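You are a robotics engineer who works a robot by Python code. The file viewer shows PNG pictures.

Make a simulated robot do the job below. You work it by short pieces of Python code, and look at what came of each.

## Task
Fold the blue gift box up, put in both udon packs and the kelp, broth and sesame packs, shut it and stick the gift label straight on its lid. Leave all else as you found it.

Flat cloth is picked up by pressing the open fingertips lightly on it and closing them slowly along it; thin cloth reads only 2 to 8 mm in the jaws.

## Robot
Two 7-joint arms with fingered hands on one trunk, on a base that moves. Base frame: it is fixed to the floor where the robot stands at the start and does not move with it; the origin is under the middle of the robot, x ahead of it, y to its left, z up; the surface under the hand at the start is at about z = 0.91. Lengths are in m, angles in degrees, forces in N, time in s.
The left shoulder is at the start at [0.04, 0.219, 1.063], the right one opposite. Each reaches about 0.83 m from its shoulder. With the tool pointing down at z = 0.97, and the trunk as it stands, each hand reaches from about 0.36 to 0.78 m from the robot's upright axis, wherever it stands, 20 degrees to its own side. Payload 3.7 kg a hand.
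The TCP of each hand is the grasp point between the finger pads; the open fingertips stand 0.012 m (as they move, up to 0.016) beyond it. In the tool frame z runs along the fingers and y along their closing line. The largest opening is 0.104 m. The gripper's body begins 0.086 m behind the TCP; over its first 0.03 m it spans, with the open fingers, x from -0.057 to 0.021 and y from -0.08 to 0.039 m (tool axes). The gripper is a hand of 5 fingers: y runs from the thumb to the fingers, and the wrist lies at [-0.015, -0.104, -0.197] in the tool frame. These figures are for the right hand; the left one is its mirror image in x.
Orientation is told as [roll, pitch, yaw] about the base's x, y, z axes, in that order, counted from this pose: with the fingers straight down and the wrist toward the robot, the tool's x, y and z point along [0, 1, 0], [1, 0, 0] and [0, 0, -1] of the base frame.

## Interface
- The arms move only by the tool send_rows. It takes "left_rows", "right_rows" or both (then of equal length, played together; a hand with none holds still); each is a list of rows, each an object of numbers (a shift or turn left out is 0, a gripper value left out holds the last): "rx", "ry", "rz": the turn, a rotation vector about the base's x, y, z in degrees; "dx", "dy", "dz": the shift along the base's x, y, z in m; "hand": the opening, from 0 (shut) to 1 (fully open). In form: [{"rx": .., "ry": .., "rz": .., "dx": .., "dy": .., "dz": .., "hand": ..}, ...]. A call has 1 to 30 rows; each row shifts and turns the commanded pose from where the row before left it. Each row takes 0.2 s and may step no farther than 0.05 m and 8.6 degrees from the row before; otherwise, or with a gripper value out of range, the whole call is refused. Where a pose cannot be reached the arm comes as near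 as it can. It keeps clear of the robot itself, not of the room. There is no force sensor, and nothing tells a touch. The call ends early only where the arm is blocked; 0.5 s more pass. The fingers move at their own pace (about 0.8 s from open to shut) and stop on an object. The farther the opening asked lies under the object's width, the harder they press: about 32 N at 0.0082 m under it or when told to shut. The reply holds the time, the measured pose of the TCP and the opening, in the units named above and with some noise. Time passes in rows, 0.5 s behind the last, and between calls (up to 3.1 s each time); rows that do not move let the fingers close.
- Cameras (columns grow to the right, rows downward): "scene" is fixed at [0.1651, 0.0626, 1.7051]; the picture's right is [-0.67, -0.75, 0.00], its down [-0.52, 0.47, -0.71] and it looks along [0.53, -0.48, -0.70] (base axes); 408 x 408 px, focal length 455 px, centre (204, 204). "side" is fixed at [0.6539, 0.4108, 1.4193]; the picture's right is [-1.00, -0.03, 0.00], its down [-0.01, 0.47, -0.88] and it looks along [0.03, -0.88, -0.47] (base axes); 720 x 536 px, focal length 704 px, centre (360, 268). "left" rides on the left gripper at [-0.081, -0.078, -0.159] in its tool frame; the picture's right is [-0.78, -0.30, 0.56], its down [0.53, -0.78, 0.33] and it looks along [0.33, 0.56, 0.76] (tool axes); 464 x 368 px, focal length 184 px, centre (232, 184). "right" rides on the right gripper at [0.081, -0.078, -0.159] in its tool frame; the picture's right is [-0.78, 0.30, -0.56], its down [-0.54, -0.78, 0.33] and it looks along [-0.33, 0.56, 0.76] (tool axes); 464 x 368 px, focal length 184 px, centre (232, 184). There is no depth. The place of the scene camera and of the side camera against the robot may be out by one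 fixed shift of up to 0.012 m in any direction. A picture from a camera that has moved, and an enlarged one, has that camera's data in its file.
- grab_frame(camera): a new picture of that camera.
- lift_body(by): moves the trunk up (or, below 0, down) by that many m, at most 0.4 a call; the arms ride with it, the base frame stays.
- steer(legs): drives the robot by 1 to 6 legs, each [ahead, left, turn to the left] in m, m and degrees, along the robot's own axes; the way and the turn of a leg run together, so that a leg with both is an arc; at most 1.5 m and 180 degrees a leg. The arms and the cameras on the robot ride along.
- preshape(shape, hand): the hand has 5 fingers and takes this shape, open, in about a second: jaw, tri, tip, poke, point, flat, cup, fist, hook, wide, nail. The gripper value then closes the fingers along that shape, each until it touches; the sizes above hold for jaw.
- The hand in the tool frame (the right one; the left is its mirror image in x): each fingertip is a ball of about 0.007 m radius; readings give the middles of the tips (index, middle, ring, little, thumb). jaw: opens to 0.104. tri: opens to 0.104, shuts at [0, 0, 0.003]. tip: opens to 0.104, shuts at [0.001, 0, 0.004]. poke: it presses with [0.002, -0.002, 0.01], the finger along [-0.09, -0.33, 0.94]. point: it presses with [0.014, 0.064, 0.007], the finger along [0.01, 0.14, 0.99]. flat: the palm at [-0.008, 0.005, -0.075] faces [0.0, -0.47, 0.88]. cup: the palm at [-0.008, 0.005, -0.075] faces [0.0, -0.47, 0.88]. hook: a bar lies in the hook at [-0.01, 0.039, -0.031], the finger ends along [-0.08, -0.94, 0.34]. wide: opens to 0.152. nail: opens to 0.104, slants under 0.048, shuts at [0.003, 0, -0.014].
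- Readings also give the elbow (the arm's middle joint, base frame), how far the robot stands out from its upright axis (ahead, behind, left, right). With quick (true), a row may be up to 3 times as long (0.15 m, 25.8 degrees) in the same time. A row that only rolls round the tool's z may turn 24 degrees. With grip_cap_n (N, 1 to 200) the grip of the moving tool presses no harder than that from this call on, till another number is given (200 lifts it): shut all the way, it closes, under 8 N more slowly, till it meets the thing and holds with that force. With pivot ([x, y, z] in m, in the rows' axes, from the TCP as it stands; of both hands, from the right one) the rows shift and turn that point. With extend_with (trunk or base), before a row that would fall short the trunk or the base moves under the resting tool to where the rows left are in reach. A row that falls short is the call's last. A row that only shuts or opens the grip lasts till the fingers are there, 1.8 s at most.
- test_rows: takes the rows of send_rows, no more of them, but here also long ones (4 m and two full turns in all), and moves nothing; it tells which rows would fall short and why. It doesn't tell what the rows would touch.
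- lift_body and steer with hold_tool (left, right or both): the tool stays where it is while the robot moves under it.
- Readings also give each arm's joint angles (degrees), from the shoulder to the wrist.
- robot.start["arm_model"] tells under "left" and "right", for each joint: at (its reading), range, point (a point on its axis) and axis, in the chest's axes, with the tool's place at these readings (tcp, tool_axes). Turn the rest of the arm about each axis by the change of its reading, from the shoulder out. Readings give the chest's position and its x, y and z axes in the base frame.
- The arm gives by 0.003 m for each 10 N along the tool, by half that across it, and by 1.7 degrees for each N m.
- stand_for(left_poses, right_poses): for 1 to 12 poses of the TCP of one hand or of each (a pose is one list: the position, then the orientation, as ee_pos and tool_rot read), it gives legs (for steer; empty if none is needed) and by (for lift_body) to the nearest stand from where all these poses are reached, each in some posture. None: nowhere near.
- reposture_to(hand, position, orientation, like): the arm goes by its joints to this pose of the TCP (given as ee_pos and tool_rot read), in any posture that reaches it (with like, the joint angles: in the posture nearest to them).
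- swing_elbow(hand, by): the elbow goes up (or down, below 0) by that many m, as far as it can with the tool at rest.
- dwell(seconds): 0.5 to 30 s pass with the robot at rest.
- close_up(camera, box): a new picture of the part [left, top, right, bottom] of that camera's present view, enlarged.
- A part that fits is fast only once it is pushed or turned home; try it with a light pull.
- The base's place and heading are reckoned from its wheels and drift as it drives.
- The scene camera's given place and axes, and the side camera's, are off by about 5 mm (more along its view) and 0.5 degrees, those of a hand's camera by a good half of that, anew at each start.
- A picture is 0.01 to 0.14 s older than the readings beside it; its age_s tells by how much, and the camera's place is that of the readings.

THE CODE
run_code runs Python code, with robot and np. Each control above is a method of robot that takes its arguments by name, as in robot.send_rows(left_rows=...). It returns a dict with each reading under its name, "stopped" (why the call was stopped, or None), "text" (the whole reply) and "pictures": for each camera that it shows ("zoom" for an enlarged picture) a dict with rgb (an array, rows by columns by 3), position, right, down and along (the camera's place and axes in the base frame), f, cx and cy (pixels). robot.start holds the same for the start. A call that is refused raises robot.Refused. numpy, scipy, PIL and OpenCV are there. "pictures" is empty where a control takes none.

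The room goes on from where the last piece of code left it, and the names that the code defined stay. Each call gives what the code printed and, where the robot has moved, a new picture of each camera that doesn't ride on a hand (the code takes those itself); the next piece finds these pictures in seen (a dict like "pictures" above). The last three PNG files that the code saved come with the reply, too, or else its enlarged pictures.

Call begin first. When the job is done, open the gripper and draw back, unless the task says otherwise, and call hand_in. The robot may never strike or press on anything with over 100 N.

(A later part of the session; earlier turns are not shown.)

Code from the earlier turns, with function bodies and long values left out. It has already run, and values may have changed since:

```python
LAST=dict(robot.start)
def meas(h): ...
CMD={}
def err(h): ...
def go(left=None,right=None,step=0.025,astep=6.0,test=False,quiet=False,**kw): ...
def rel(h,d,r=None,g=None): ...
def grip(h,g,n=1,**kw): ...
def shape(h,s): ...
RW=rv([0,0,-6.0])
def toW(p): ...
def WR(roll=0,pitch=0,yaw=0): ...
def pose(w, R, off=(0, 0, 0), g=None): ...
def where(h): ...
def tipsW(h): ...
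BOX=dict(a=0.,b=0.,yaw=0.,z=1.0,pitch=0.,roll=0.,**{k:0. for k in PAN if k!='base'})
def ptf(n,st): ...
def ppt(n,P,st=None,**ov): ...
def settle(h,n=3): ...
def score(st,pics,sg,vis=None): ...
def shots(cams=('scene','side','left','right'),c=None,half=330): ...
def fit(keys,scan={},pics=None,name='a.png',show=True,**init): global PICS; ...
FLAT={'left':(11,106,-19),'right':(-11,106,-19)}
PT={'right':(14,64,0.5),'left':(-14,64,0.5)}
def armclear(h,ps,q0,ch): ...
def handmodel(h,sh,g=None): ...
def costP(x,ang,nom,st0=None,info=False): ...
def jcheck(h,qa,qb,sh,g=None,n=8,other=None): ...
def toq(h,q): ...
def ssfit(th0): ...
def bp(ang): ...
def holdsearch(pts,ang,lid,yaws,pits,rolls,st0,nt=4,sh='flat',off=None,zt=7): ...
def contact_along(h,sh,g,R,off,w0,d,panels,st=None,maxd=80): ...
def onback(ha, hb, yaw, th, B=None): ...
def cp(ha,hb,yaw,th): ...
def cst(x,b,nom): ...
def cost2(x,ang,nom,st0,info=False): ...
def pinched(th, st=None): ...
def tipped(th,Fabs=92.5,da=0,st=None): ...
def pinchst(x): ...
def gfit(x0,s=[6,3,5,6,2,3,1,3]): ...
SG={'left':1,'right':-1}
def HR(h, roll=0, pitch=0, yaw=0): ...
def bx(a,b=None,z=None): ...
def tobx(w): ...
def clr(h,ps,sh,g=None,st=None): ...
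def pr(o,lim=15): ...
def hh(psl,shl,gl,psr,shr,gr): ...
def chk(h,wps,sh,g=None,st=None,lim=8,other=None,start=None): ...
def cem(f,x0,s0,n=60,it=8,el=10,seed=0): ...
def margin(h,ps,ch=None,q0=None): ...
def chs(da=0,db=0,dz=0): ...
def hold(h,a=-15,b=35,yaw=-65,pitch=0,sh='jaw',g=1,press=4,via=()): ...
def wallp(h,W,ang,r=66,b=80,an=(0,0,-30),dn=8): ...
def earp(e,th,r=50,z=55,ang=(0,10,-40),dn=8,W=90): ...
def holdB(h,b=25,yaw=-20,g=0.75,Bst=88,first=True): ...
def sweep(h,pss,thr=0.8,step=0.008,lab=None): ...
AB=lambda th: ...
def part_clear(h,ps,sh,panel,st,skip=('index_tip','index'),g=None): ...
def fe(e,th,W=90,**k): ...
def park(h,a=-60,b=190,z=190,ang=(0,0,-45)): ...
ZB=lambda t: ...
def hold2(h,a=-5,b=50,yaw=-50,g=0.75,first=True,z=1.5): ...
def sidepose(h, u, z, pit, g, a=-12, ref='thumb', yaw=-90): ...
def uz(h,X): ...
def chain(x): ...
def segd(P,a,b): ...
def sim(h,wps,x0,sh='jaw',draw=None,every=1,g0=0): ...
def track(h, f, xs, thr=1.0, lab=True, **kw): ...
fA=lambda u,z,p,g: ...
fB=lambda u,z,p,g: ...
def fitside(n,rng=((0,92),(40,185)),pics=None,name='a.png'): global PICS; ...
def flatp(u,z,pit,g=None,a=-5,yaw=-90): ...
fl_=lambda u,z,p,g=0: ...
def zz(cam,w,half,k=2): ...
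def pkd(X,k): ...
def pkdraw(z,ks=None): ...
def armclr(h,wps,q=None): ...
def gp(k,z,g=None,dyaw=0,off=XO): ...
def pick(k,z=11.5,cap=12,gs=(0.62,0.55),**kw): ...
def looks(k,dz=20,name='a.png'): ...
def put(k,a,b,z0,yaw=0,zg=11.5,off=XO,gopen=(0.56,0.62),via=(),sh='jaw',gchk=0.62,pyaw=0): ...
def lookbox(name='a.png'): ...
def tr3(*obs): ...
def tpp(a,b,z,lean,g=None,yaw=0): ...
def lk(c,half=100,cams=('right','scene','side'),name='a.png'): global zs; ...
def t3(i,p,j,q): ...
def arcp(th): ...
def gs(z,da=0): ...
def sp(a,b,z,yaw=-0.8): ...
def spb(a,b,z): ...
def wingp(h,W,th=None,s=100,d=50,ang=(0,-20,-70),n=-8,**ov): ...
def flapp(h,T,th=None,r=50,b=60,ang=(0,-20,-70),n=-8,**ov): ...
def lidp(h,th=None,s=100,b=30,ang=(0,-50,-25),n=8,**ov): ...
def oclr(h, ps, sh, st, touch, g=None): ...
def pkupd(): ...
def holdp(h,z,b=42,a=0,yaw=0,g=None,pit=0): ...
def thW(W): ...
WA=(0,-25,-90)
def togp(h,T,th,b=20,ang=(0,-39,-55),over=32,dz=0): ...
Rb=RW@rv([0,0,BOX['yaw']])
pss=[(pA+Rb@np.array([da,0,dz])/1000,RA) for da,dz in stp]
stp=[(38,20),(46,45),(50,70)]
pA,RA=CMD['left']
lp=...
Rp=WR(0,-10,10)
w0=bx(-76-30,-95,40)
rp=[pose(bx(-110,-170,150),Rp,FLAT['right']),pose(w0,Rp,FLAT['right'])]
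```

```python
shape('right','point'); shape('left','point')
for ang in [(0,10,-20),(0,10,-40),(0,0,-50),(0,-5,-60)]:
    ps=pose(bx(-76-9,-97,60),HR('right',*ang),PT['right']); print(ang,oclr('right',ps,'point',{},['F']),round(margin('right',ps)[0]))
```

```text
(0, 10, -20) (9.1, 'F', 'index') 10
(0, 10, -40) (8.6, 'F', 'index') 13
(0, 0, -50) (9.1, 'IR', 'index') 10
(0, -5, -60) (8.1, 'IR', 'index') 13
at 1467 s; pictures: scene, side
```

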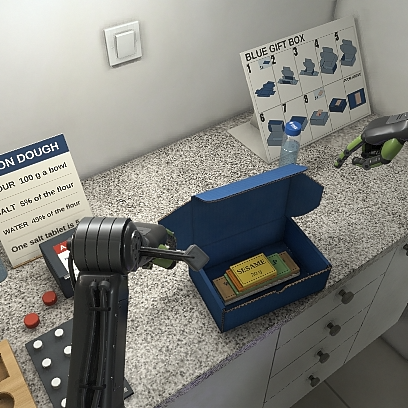

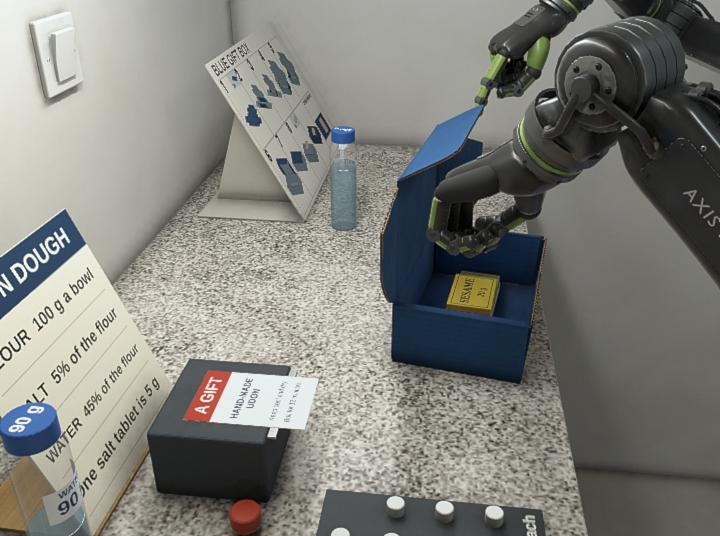

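```python
NA=HR('right',0,8,-50); w0=bx(-76-18,-85,60)
rp=[pose(bx(-70,-190,150),NA,PT['right']),pose(w0+[0,-10,45],NA,PT['right']),pose(w0,NA,PT['right'])]
chk('right',rp,'point',lim=15); print(armclr('right',rp))
go(right=rp,quiet=True,step=0.02)
go(right=pose(w0+[10+26,2,0],NA,PT['right']),quiet=True,step=0.006); print(err('right'))
best=max((score(dict(BOX,a=a,b=b,yaw=y),PICS,6.0),a,b,y) for PICS in [shots()] for a in (-80,-74,-68) for b in (-24,-18,-12) for y in (-7,-4,-1,2))
fit(['a','b','yaw','B','lid'],a=best[1],b=best[2],yaw=best[3]); pkupd()
```

```text
path right {'F': (8, 'index')} ik 0.2 [ 89.  53. -84. 130.  75. -71.  39.] 
{}
(array([-1.6,  1.1, -1.5]), array([0. , 0.1, 0.3]))
BOX {'a': -66.0, 'b': -21.4, 'yaw': -3.3, 'F': 89.2, 'B': 89.0, 'FL': 94.1, 'FR': 97.3, 'BL': 94.2, 'BR': 91.5, 'lid': 0.6, 'WL': 1.8, 'WR': 52.6, 'T': 60.8, 'L': 88.0, 'SL': 88.8, 'IL': 89.3, 'R': 90.0, 'SR': 89.8, 'IR': 89.9}
at 1473 s; pictures: scene, side, a.png
```

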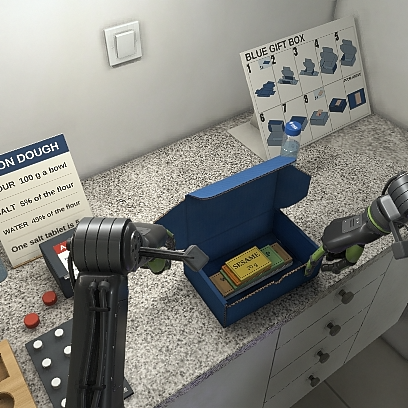

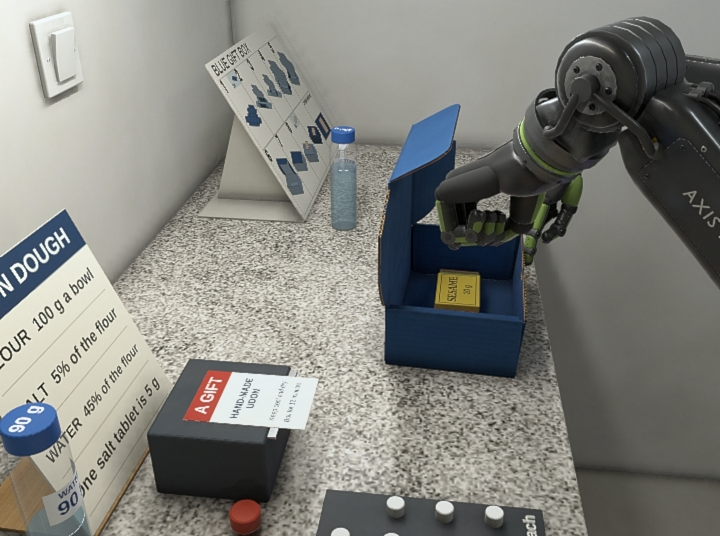

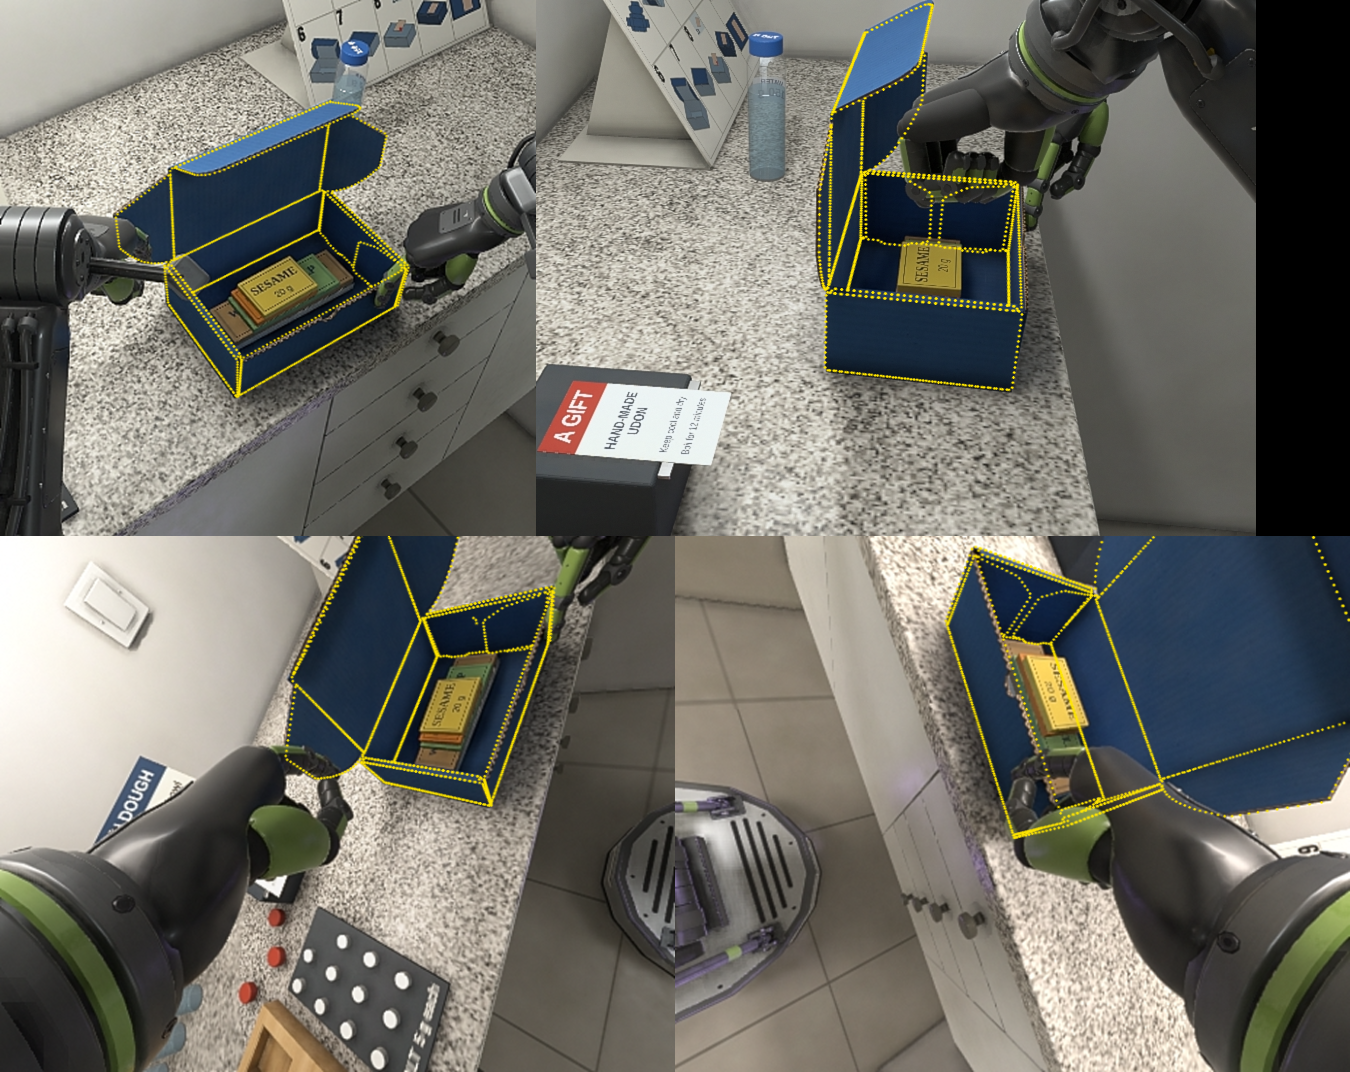

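```python
go(right=rel('right',RW@np.array([0.012,0,0])),quiet=True,step=0.006)
go(right=[rel('right',RW@np.array([-0.012,-0.004,0.01])),rel('right',RW@np.array([-0.012,-0.02,0.06]))],quiet=True,step=0.015)
BOX.update(a=-57,yaw=-0.6)
go(right=holdp('right',200,a=-60,b=110,yaw=-25),quiet=True)
shape('right','jaw'); grip('right',0.87,2); settle('right',3)
fit(['a','b','yaw','B','lid','T','WR'],name='a.png'); pkupd()
rp=[holdp('right',130,a=-8,yaw=-5),holdp('right',105,a=-2),holdp('right',25)]
chk('right',rp,'jaw',0.87,lim=20)
w0=wingp('left',2,0.6,s=60,d=52,ang=WA,n=-20)
lp=[pose(bx(70,240,200),HR('left',0,-15,-75),PT['left']),wingp('left',2,0.6,s=70,d=100,ang=WA,n=-22),w0]
chk('left',lp,'point',lim=30,other=(rp[-1],'jaw',0.87)); print(armclr('left',lp),margin('left',w0)[0])
for W in (3,20,45,70,93):
    ps=wingp('left',W,thW(W)-3,s=60,d=52,ang=WA); print(oclr('left',ps,'point',{'WL':W,'lid':thW(W)-3},['WL']),pr(clr('right',rp[-1],'jaw',0.87,{'WL':W,'lid':thW(W)}),30))
```

```text
BOX {'a': -56.6, 'b': -20.7, 'yaw': -0.8, 'F': 89.2, 'B': 88.8, 'FL': 94.1, 'FR': 97.3, 'BL': 94.2, 'BR': 91.5, 'lid': 0.8, 'WL': 1.8, 'WR': 52.6, 'T': 61.1, 'L': 88.0, 'SL': 88.8, 'IL': 89.3, 'R': 90.0, 'SR': 89.8, 'IR': 89.9}
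path right {'base': (12, 'index_tip'), 'F': (15, 'thumb_tip'), 'B': (9, 'middle'), 'BR': (19, 'little'), 'lid': (10, 'middle'), 'T': (9, 'palm'), 'SR': (16, 'little'), 'IR': (16, 'little'), 'counter': (14, 'index_tip'), 'packs': (12, 'index')} ik 0.2 [ 86.  23. -91.  96.  50. -78.  77.] 
path left {'WL': (12, 'index_tip')} ik 51.5 [  81.   20.  -21.   19.   85. -102.  -89.] (139, 'index_tip', 'cam')
{} -39.280467437583155
(9.2, 'WL', 'index') {'base': (12, 'index_tip'), 'F': (16, 'thumb_tip'), 'B': (9, 'middle'), 'BR': (19, 'little'), 'lid': (14, 'middle'), 'WR': (30, 'little'), 'R': (23, 'little'), 'SR': (16, 'little'), 'IR': (16, 'little'), 'counter': (14, 'index_tip'), 'packs': (12, 'index')}
(14.8, 'WL', 'index') {'base': (12, 'index_tip'), 'F': (16, 'thumb_tip'), 'B': (9, 'middle'), 'BR': (19, 'little'), 'lid': (14, 'middle'), 'WR': (29, 'little'), 'R': (23, 'little'), 'SR': (16, 'little'), 'IR': (16, 'little'), 'counter': (14, 'index_tip'), 'packs': (12, 'index')}
(16.6, 'WL', 'index') {'base': (12, 'index_tip'), 'F': (16, 'thumb_tip'), 'B': (9, 'middle'), 'BR': (19, 'little'), 'lid': (14, 'middle'), 'WR': (29, 'little'), 'R': (23, 'little'), 'SR': (16, 'little'), 'IR': (16, 'little'), 'counter': (14, 'index_tip'), 'packs': (12, 'index')}
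(17.1, 'WL', 'index') {'base': (12, 'index_tip'), 'F': (16, 'thumb_tip'), 'B': (9, 'middle'), 'BR': (19, 'little'), 'lid': (14, 'middle'), 'WR': (29, 'little'), 'R': (23, 'little'), 'SR': (16, 'little'), 'IR': (16, 'little'), 'counter': (14, 'index_tip'), 'packs': (12, 'index')}
(16.9, 'WL', 'index') {'base': (12, 'index_tip'), 'F': (16, 'thumb_tip'), 'B': (9, 'middle'), 'BR': (19, 'little'), 'lid': (14, 'middle'), 'WR': (30, 'little'), 'R': (23, 'little'), 'SR': (16, 'little'), 'IR': (16, 'little'), 'counter': (14, 'index_tip'), 'packs': (12, 'index')}
at 1480 s; pictures: scene, side, a.png
```

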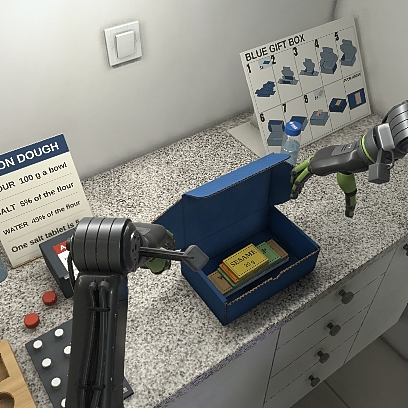

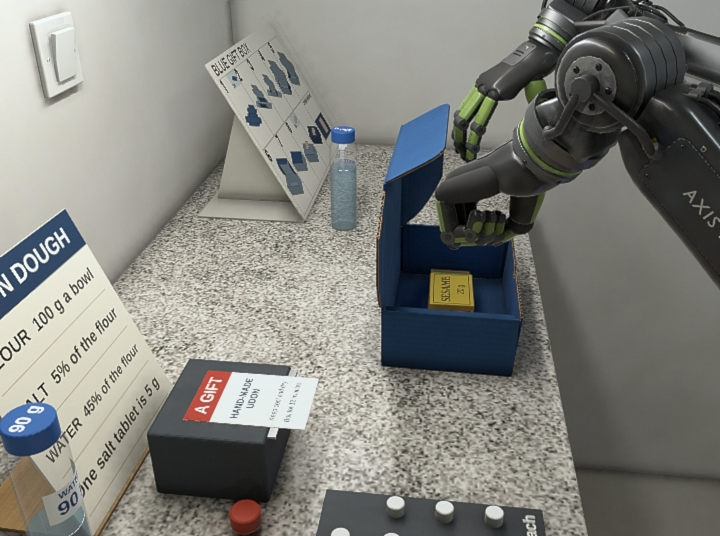

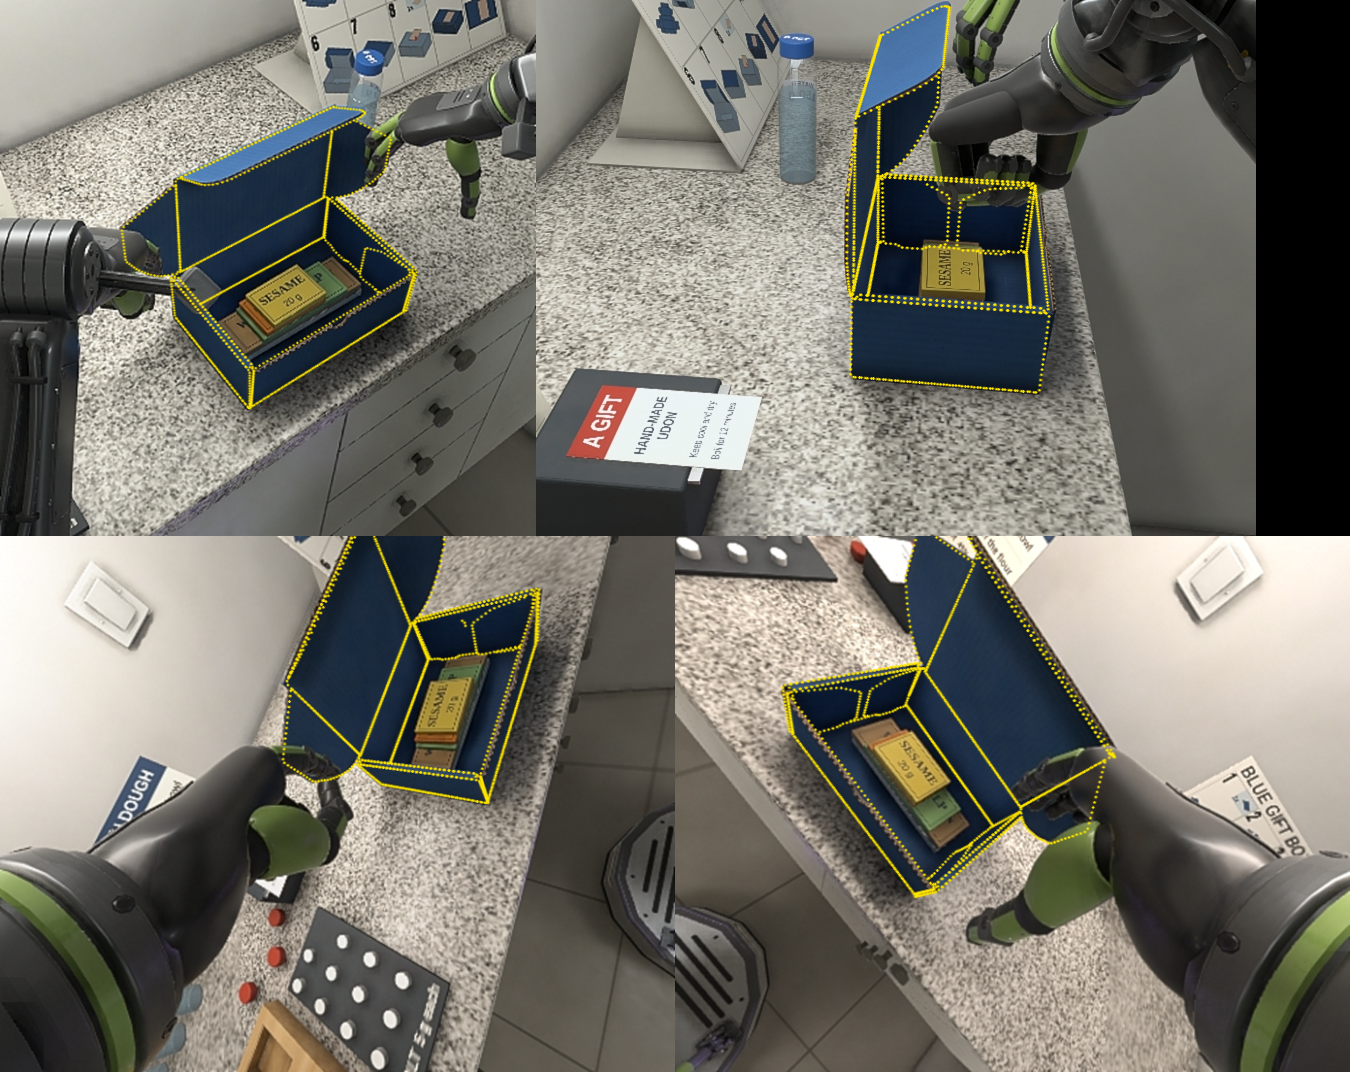

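```python
def bstop(h,b=0,z=55,ang=(0,0,-80),gap=1): 
    p=ppt('B',[76+z,SG[h]*b,-8-gap]); return pose(p,HR(h,*ang),PT[h])
for da in (0,25,45):
    CH=chs(da,0,0); print('da',da)
    print('  wing',[(ang,round(margin('left',wingp('left',2,0.6,s=60,d=52,ang=ang,n=-20),CH)[0])) for ang in [(0,-25,-90),(0,-20,-80),(0,-15,-72),(0,0,-70)]])
    print('  bstop',[(ang,round(margin('left',bstop('left',30,ang=ang),CH)[0])) for ang in [(0,0,-90),(0,10,-75),(0,20,-60),(0,30,-40)]])
    print('  tuck',[(ang,[round(margin('right',flapp('right',T,th,r=45,b=0,ang=ang),CH)[0]) for T,th in((55,50),(105,52),(105,70))]) for ang in [(0,-10,-50),(0,-30,-50),(0,-30,-70),(0,-50,-60)]])
for ang in [(0,0,-90),(0,10,-75),(0,20,-60),(0,30,-40)]: print(ang,oclr('left',bstop('left',30,ang=ang),'point',{'lid':50,'WL':88,'WR':88},['B']),oclr('left',bstop('left',30,ang=ang),'point',{'lid':35,'WL':88,'WR':88},['B']))
for ang in [(0,-10,-50),(0,-30,-50),(0,-30,-70),(0,-50,-60)]: print(ang,[oclr('right',flapp('right',T,th,r=45,b=0,ang=ang),'point',{'lid':th,'T':T,'WL':88,'WR':88},['T']) for T,th in((55,50),(105,52),(105,70))])
```

```text
da 0
  wing [((0, -25, -90), -39), ((0, -20, -80), -26), ((0, -15, -72), 35), ((0, 0, -70), 34)]
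  bstop [((0, 0, -90), -12), ((0, 10, -75), 34), ((0, 20, -60), 34), ((0, 30, -40), 26)]
  tuck [((0, -10, -50), [24, 26, 23]), ((0, -30, -50), [14, 18, 18]), ((0, -30, -70), [32, 36, 36]), ((0, -50, -60), [23, 30, 32])]
da 25
  wing [((0, -25, -90), -20), ((0, -20, -80), 29), ((0, -15, -72), 40), ((0, 0, -70), 37)]
  bstop [((0, 0, -90), 27), ((0, 10, -75), 42), ((0, 20, -60), 39), ((0, 30, -40), 31)]
  tuck [((0, -10, -50), [18, 20, 17]), ((0, -30, -50), [9, 13, 13]), ((0, -30, -70), [26, 30, 30]), ((0, -50, -60), [18, 24, 26])]
da 45
  wing [((0, -25, -90), -5), ((0, -20, -80), 33), ((0, -15, -72), 41), ((0, 0, -70), 39)]
  bstop [((0, 0, -90), 39), ((0, 10, -75), 45), ((0, 20, -60), 41), ((0, 30, -40), 31)]
  tuck [((0, -10, -50), [14, 16, 13]), ((0, -30, -50), [5, 9, 9]), ((0, -30, -70), [22, 26, 25]), ((0, -50, -60), [14, 20, 23])]
(0, 0, -90) (-1.9, 'B', 'thumb') (-3.0, 'lid', 'thumb')
(0, 10, -75) (-3.4, 'lid', 'thumb') (-8.6, 'lid', 'thumb')
(0, 20, -60) (-2.3, 'lid', 'thumb') (-9.2, 'lid', 'thumb')
(0, 30, -40) (0.6, 'lid', 'thumb') (-9.4, 'lid', 'thumb')
(0, -10, -50) [(20.0, 'T', 'index'), (2.6, 'T', 'little'), (-8.0, 'T', 'little')]
(0, -30, -50) [(2.2, 'T', 'middle'), (-0.6, 'T', 'little'), (-4.9, 'T', 'little')]
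(0, -30, -70) [(-4.1, 'T', 'ring'), (-9.0, 'lid', 'little'), (-9.6, 'lid', 'ring')]
(0, -50, -60) [(-9.1, 'T', 'little'), (-9.4, 'T', 'little'), (-9.0, 'T', 'ring')]
at 1480 s; pictures: none, as the robot has not moved
```

```python
WA2=(0,-8,-75)
w0=wingp('left',2,0.8,s=60,d=53,ang=WA2,n=-20)
lp=[pose(bx(70,235,200),HR('left',0,-8,-65),PT['left']),wingp('left',2,0.8,s=80,d=100,ang=(0,-8,-70),n=-22),w0]
rp=[holdp('right',150,a=-35,b=55,yaw=-10),holdp('right',108,a=-8),holdp('right',80,a=-2),holdp('right',25)]
chk('right',rp,'jaw',0.87,lim=15); chk('left',lp,'point',lim=30); print(margin('left',w0)[0])
for W in (3,20,45,70,93): print(oclr('left',wingp('left',W,thW(W)-4,s=60,d=53,ang=WA2),'point',{'WL':W,'lid':thW(W)-4},['WL']),end=' ')
go(right=rp,quiet=True,step=0.02); settle('right',3); go(right=holdp('right',4),quiet=True,step=0.005); print(err('right'),np.round(tobx(tipsW('right')),1))
go(left=lp[:2],quiet=True); settle('left',3); go(left=w0,quiet=True,step=0.015); where('left')
lk(bx(70,150,140),110,cams=('side','left','scene'),name='c.png')
```

```text
path right {'base': (12, 'index_tip'), 'F': (14, 'thumb_tip'), 'B': (9, 'middle'), 'lid': (10, 'middle'), 'counter': (14, 'index_tip'), 'packs': (12, 'index')} ik 0.2 [ 86.  23. -91.  96.  50. -78.  77.] 
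path left {'WL': (9, 'index')} ik 0.2 [ 87.  22. -44.  26.  91. -93. -72.] 
23.774315267739876
(1.4, 'WL', 'index') (10.8, 'WL', 'index') (14.4, 'WL', 'index') (14.5, 'WL', 'index') (14.6, 'WL', 'index') (array([0.7, 0.8, 8.4]), array([ 0.1, -0.8, -0. ])) [[ 52.8 -36.    8.7]
 [ 52.3 -52.2  10.5]
 [ 53.3 -69.3  13. ]
 [ 52.9 -84.2  28.9]
 [-53.  -40.9   9.5]]
left W [ 39.  206.1 130.1] [ -0.2  -7.9 -75.5] err [-0.8  1.   0.1] [0.1 0.2 0.2] q [86.4, 22.4, -42.3, 25.7, 89.6, -93.2, -71.6] w 0.0962
at 1492 s; pictures: scene, side, c.png
```

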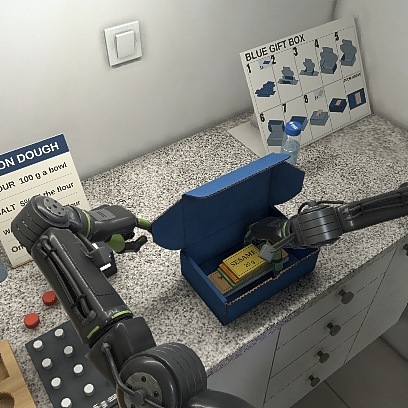

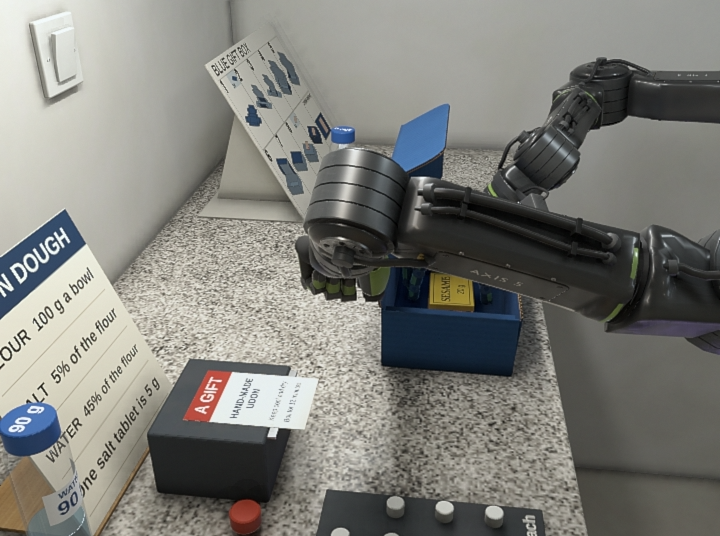

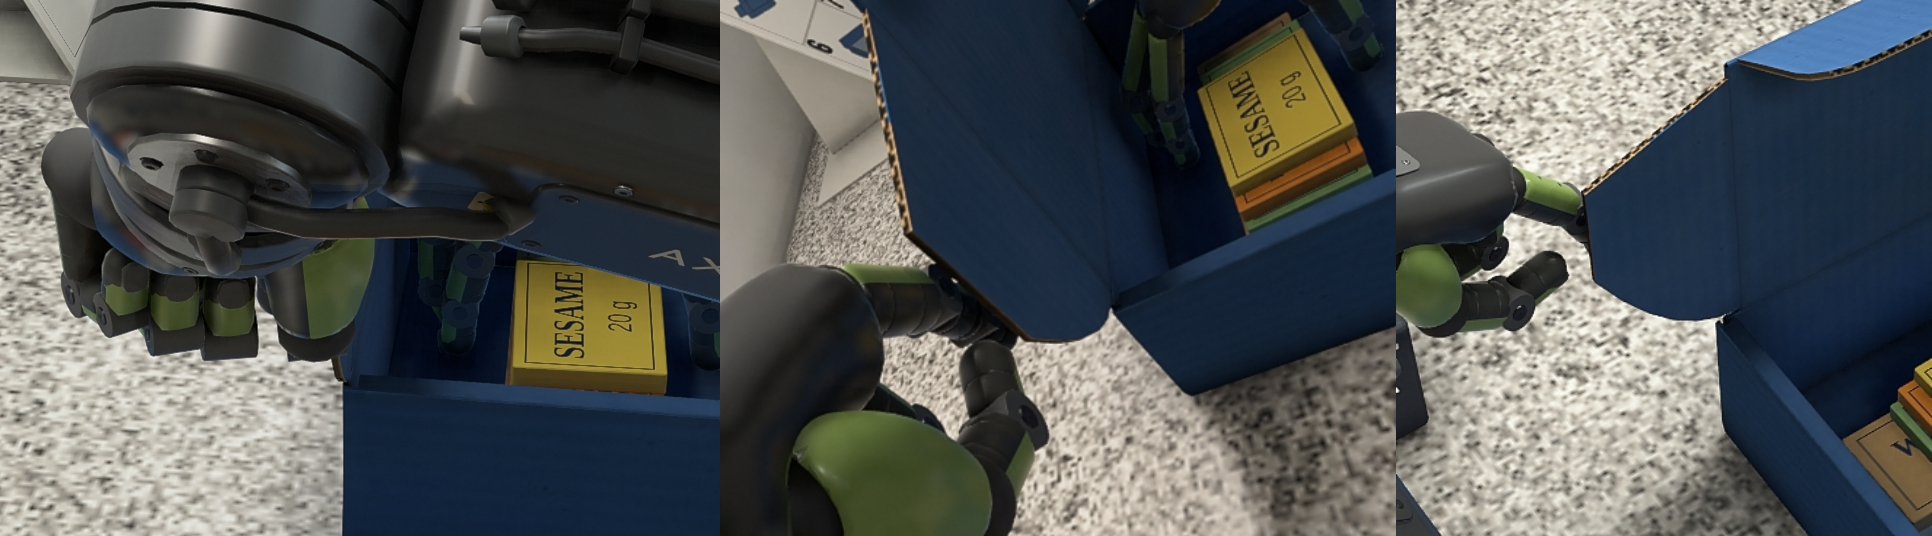

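```python
def angW(W): return (0,float(np.interp(W,[0,45],[-8,-20])),float(np.interp(W,[0,45],[-75,-80])))
Ws=[3,10,20,30,45]
sweep('left',[wingp('left',W,thW(W)-3.5,s=60,d=53,ang=angW(W)) for W in Ws],lab=Ws,thr=1.0)
fit(['a','b','yaw','B','lid','WL'],scan={'lid':(0,30),'WL':(10,60)},WL=40,lid=12)
```

```text
[(3, 0.13), (10, 0.38), (20, 0.34), (30, 0.44), (45, 0.51)]
BOX {'a': -61.8, 'b': -21.1, 'yaw': 1.9, 'F': 89.2, 'B': 89.8, 'FL': 94.1, 'FR': 97.3, 'BL': 94.2, 'BR': 91.5, 'lid': 10.8, 'WL': 42.0, 'WR': 52.6, 'T': 61.1, 'L': 88.0, 'SL': 88.8, 'IL': 89.3, 'R': 90.0, 'SR': 89.8, 'IR': 89.9}
at 1497 s; pictures: scene, side, a.png
```

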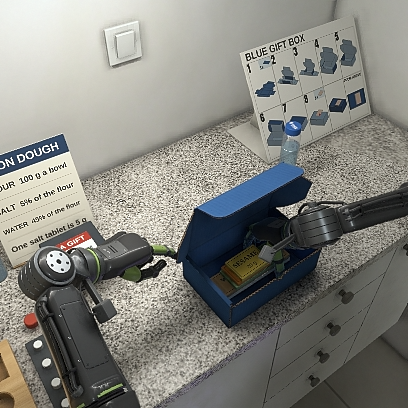

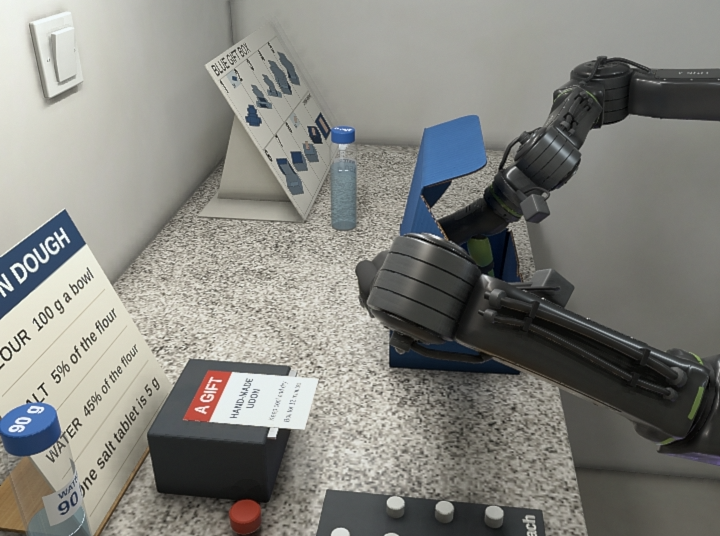

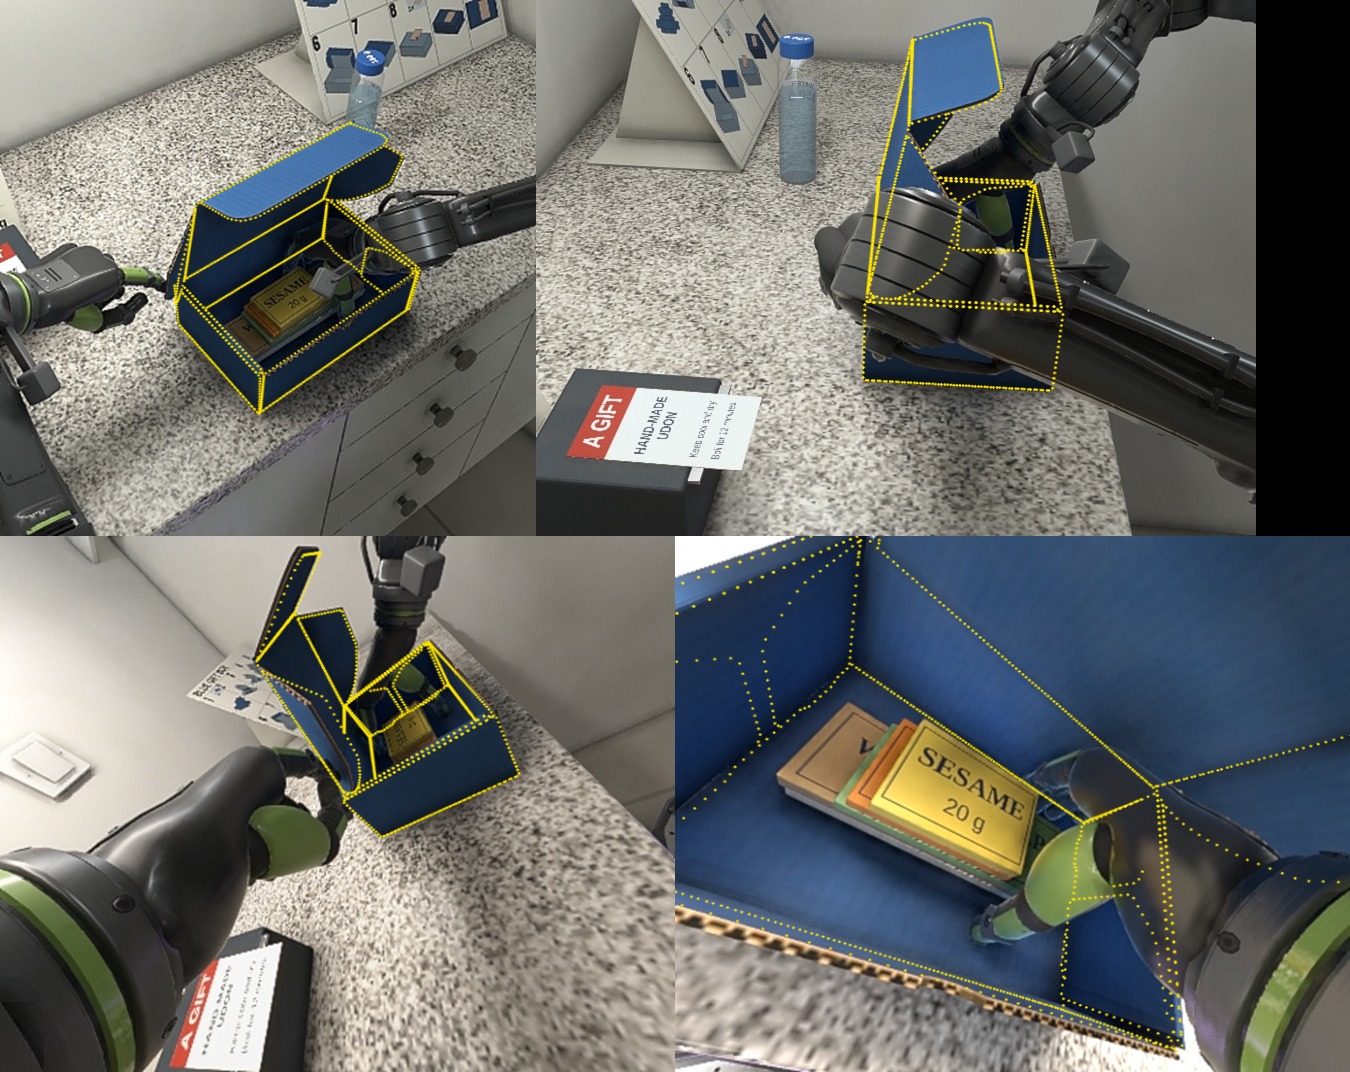

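```python
def inpanel(n,w):
    R,t=ptf(n,BOX); return (np.asarray(w)-t)@R
def tipW(h): 
    p,R=CMD[h]; return toW(p+R@np.array(PT[h])/1000)
q=inpanel('WL',tipW('left')); print(q-[153.5,108.5,0]); s_,d_=q[0]-153.5,q[1]-108.5
Ws=[55,65,75,85,94]
sweep('left',[wingp('left',W,float(np.interp(W,[45,93],[10.5,7])),s=s_,d=d_,ang=(0,-20,-82)) for W in Ws],lab=Ws,thr=1.0)
fit(['a','b','yaw','B','lid','WL'],scan={'lid':(0,30),'WL':(70,100)},WL=90,lid=7,name='b.png')
```

```text
[ 57.63624584  43.01830847 -14.31078954]
[(55, 0.36), (65, 0.2), (75, 0.11), (85, 0.19), (94, 0.11)]
BOX {'a': -61.4, 'b': -22.3, 'yaw': 1.8, 'F': 89.2, 'B': 90.0, 'FL': 94.1, 'FR': 97.3, 'BL': 94.2, 'BR': 91.5, 'lid': 6.2, 'WL': 96.0, 'WR': 52.6, 'T': 61.1, 'L': 88.0, 'SL': 88.8, 'IL': 89.3, 'R': 90.0, 'SR': 89.8, 'IR': 89.9}
at 1500 s; pictures: scene, side, b.png
```

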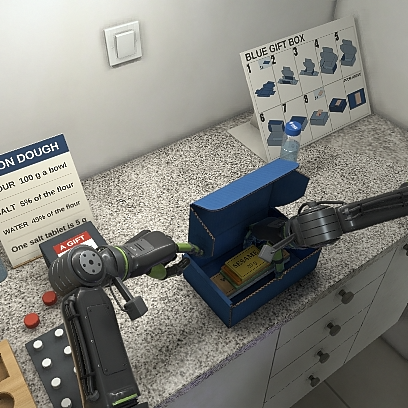

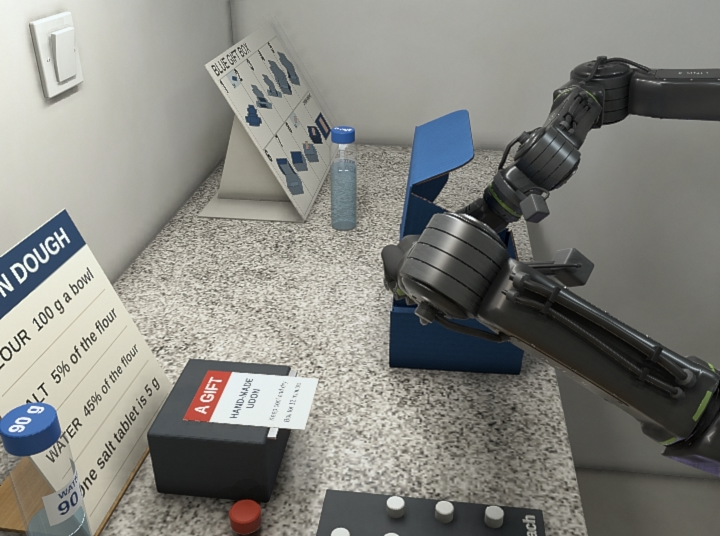

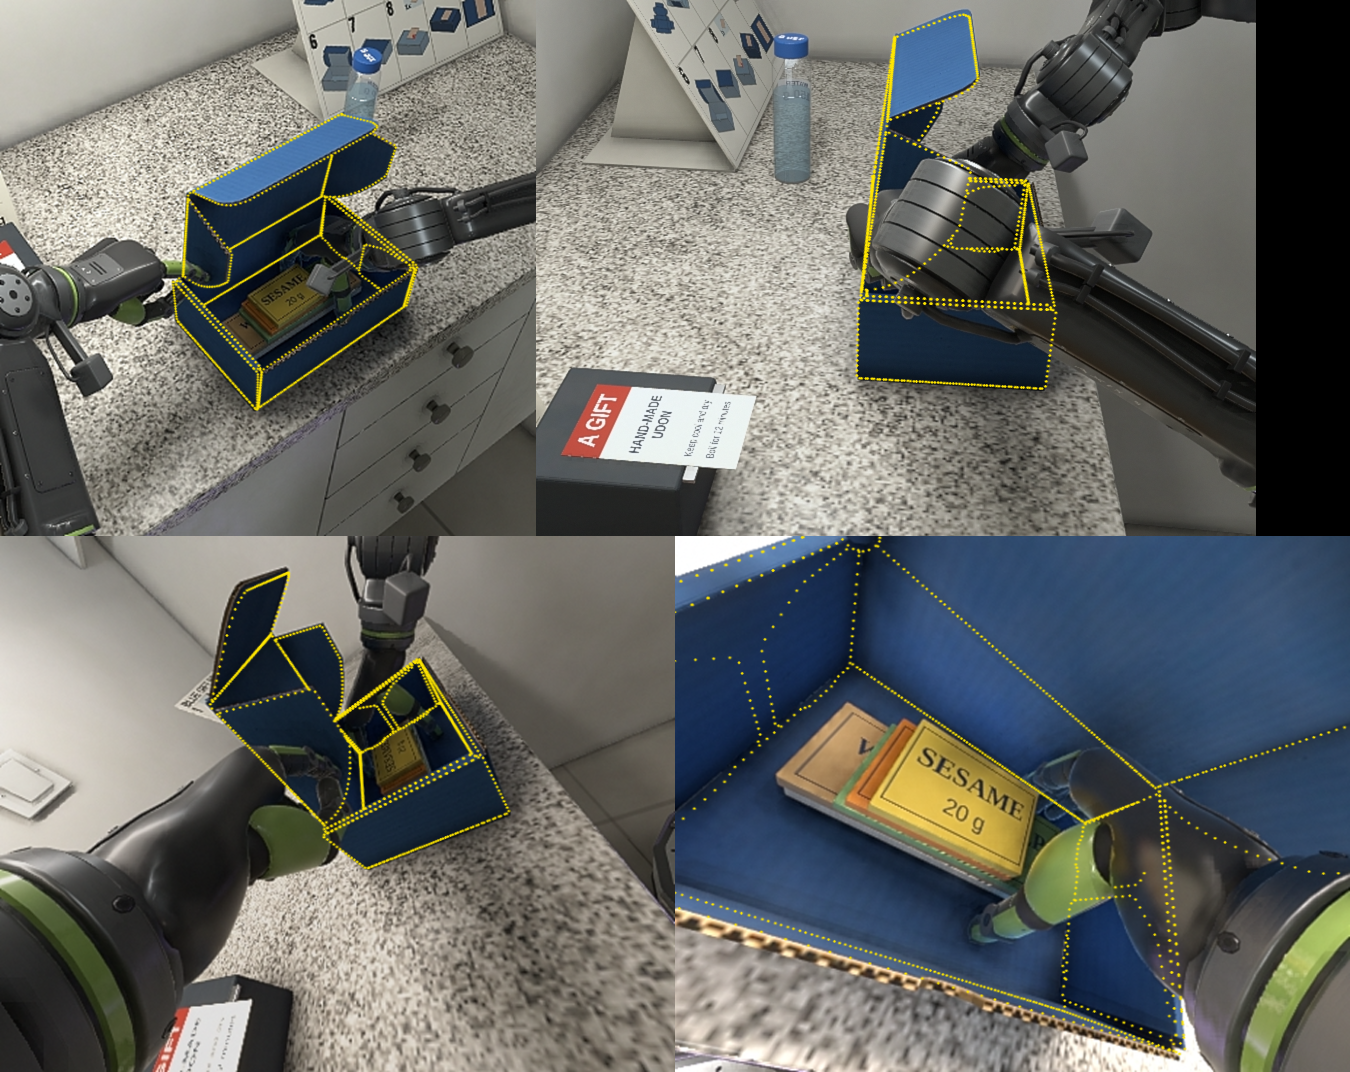

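```python
go(left=[wingp('left',W,6,s=s_,d=d_,ang=(0,-20,-80)) for W in (80,65,52)]+[wingp('left',50,6,s=90,d=50,ang=(0,-20,-78),n=-30)],quiet=True,step=0.012)
BOX['WL']=57
pA,RA=CMD['right']
rp=[(pA+[0,0,0.022],RA),holdp('right',60,a=0),holdp('right',105,a=-3),holdp('right',125,a=-25),holdp('right',150,a=-55,b=90,yaw=-15),park('right',-50,230,200,(0,-5,-45))]
chk('right',rp[1:],'jaw',0.87,lim=15,start=rp[0])
go(right=rp[0],quiet=True,step=0.006); go(right=rp[1:],quiet=True,step=0.02); shape('right','point')
for hh_ in ('left','right'): settle(hh_,4)
fit(['a','b','yaw','B','F','lid','WL','WR','T'],scan={'WL':(40,80)}); pkupd()
print(LAST['left_fingertips'][0],LAST['right_fingertips'][0])
```

```text
path right {'F': (15, 'thumb_tip'), 'B': (6, 'middle'), 'lid': (4, 'middle'), 'WR': (-7, 'ring'), 'T': (13, 'palm'), 'packs': (12, 'index')} ik 0.2 [ 93.  60. -70.  98. 101. -71.  -8.] 
BOX {'a': -62.3, 'b': -22.6, 'yaw': 1.8, 'F': 89.8, 'B': 89.0, 'FL': 94.1, 'FR': 97.3, 'BL': 94.2, 'BR': 91.5, 'lid': 4.0, 'WL': 56.6, 'WR': 53.6, 'T': 59.5, 'L': 88.0, 'SL': 88.8, 'IL': 89.3, 'R': 90.0, 'SR': 89.8, 'IR': 89.9}
[-0.014, 0.0629, -0.0002] [0.0137, 0.0629, 0.0001]
at 1514 s; pictures: scene, side, a.png
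```

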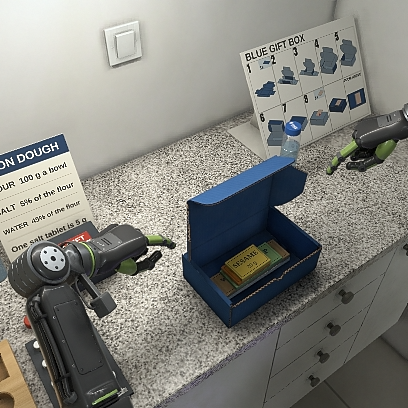

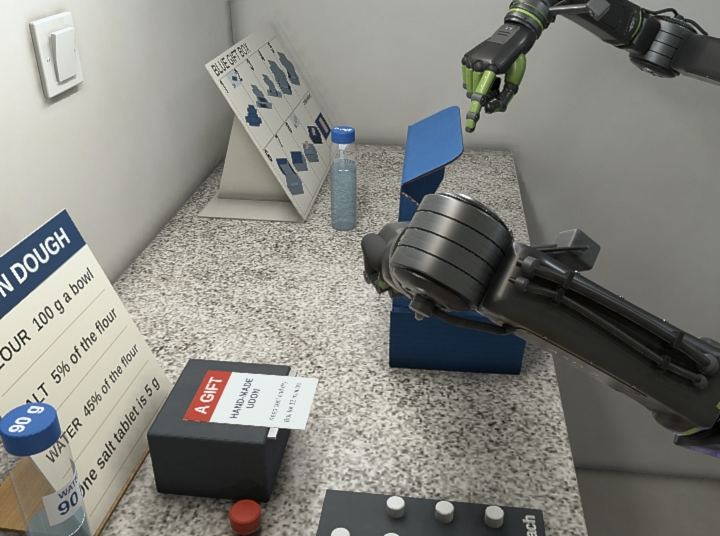

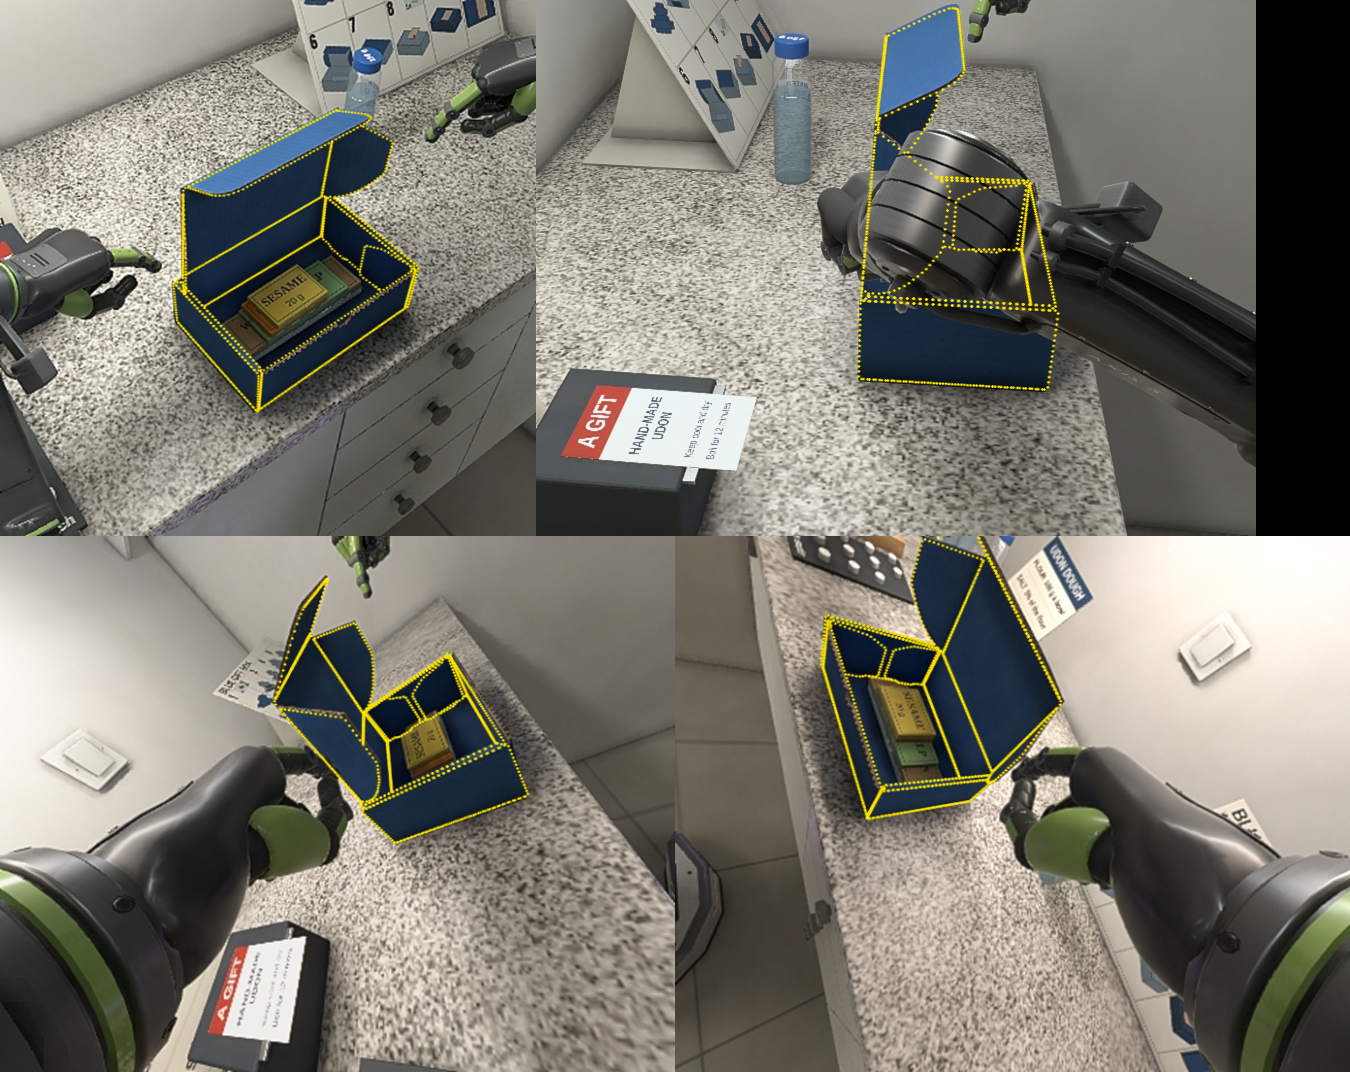

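```python
GA=(0,-20,-76)
def wg(h,W,th,n=-8,s=106,d=48): return wingp(h,W,th,s=s,d=d,ang=GA,n=n)
for hh_ in ('left','right'):
    k='WL' if hh_=='left' else 'WR'
    print(hh_,[(oclr(hh_,wg(hh_,W,th),'point',{'WL':W,'WR':W,'lid':th},[k]),round(margin(hh_,wg(hh_,W,th))[0])) for W,th in((54,4),(95,6),(95,30),(95,50))])
    chk(hh_,[wg(hh_,54,4,-40),wg(hh_,54,4,-14)],'point',lim=20); print(armclr(hh_,[wg(hh_,54,4,-40),wg(hh_,95,6),wg(hh_,95,50)]))
go(left=[wg('left',55,4,-30),wg('left',55,4,-13)],right=[wg('right',53,4,-40),wg('right',53,4,-13)],quiet=True,step=0.02)
seq=[(55,4),(65,4.5),(75,5),(85,6),(94,7)]
go(left=[wg('left',*x) for x in seq],right=[wg('right',*x) for x in seq],quiet=True,step=0.005); print(err('left'),err('right'))
fit(['a','b','yaw','B','lid','WL','WR'],scan={'lid':(0,20),'WL':(75,105),'WR':(75,105)},WL=93,WR=93,lid=7)
```

```text
left [((15.1, 'WL', 'index'), 38), ((16.2, 'WL', 'index'), 42), ((16.0, 'WL', 'index'), 48), ((15.8, 'WL', 'index'), 50)]
path left {'WL': (8, 'index_tip')} ik 0.1 [ 67.  38. -31.  68. 100. -87. -51.] 
{}
right [((15.1, 'WR', 'index'), 36), ((16.2, 'WR', 'index'), 37), ((16.0, 'WR', 'index'), 42), ((15.8, 'WR', 'index'), 46)]
path right {'WR': (6, 'index_tip')} ik 0.1 [ 82.  40. -60.  55. 122. -81. -64.] 
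{}
(array([0.1, 2.9, 0.2]), array([ 0.3,  0.1, -0. ])) (array([-0.2,  1.3, -0.1]), array([-0.3,  0.1,  0.3]))
BOX {'a': -62.7, 'b': -22.5, 'yaw': 1.6, 'F': 89.8, 'B': 89.2, 'FL': 94.1, 'FR': 97.3, 'BL': 94.2, 'BR': 91.5, 'lid': 8.4, 'WL': 92.9, 'WR': 95.2, 'T': 59.5, 'L': 88.0, 'SL': 88.8, 'IL': 89.3, 'R': 90.0, 'SR': 89.8, 'IR': 89.9}
at 1519 s; pictures: scene, side, a.png
```

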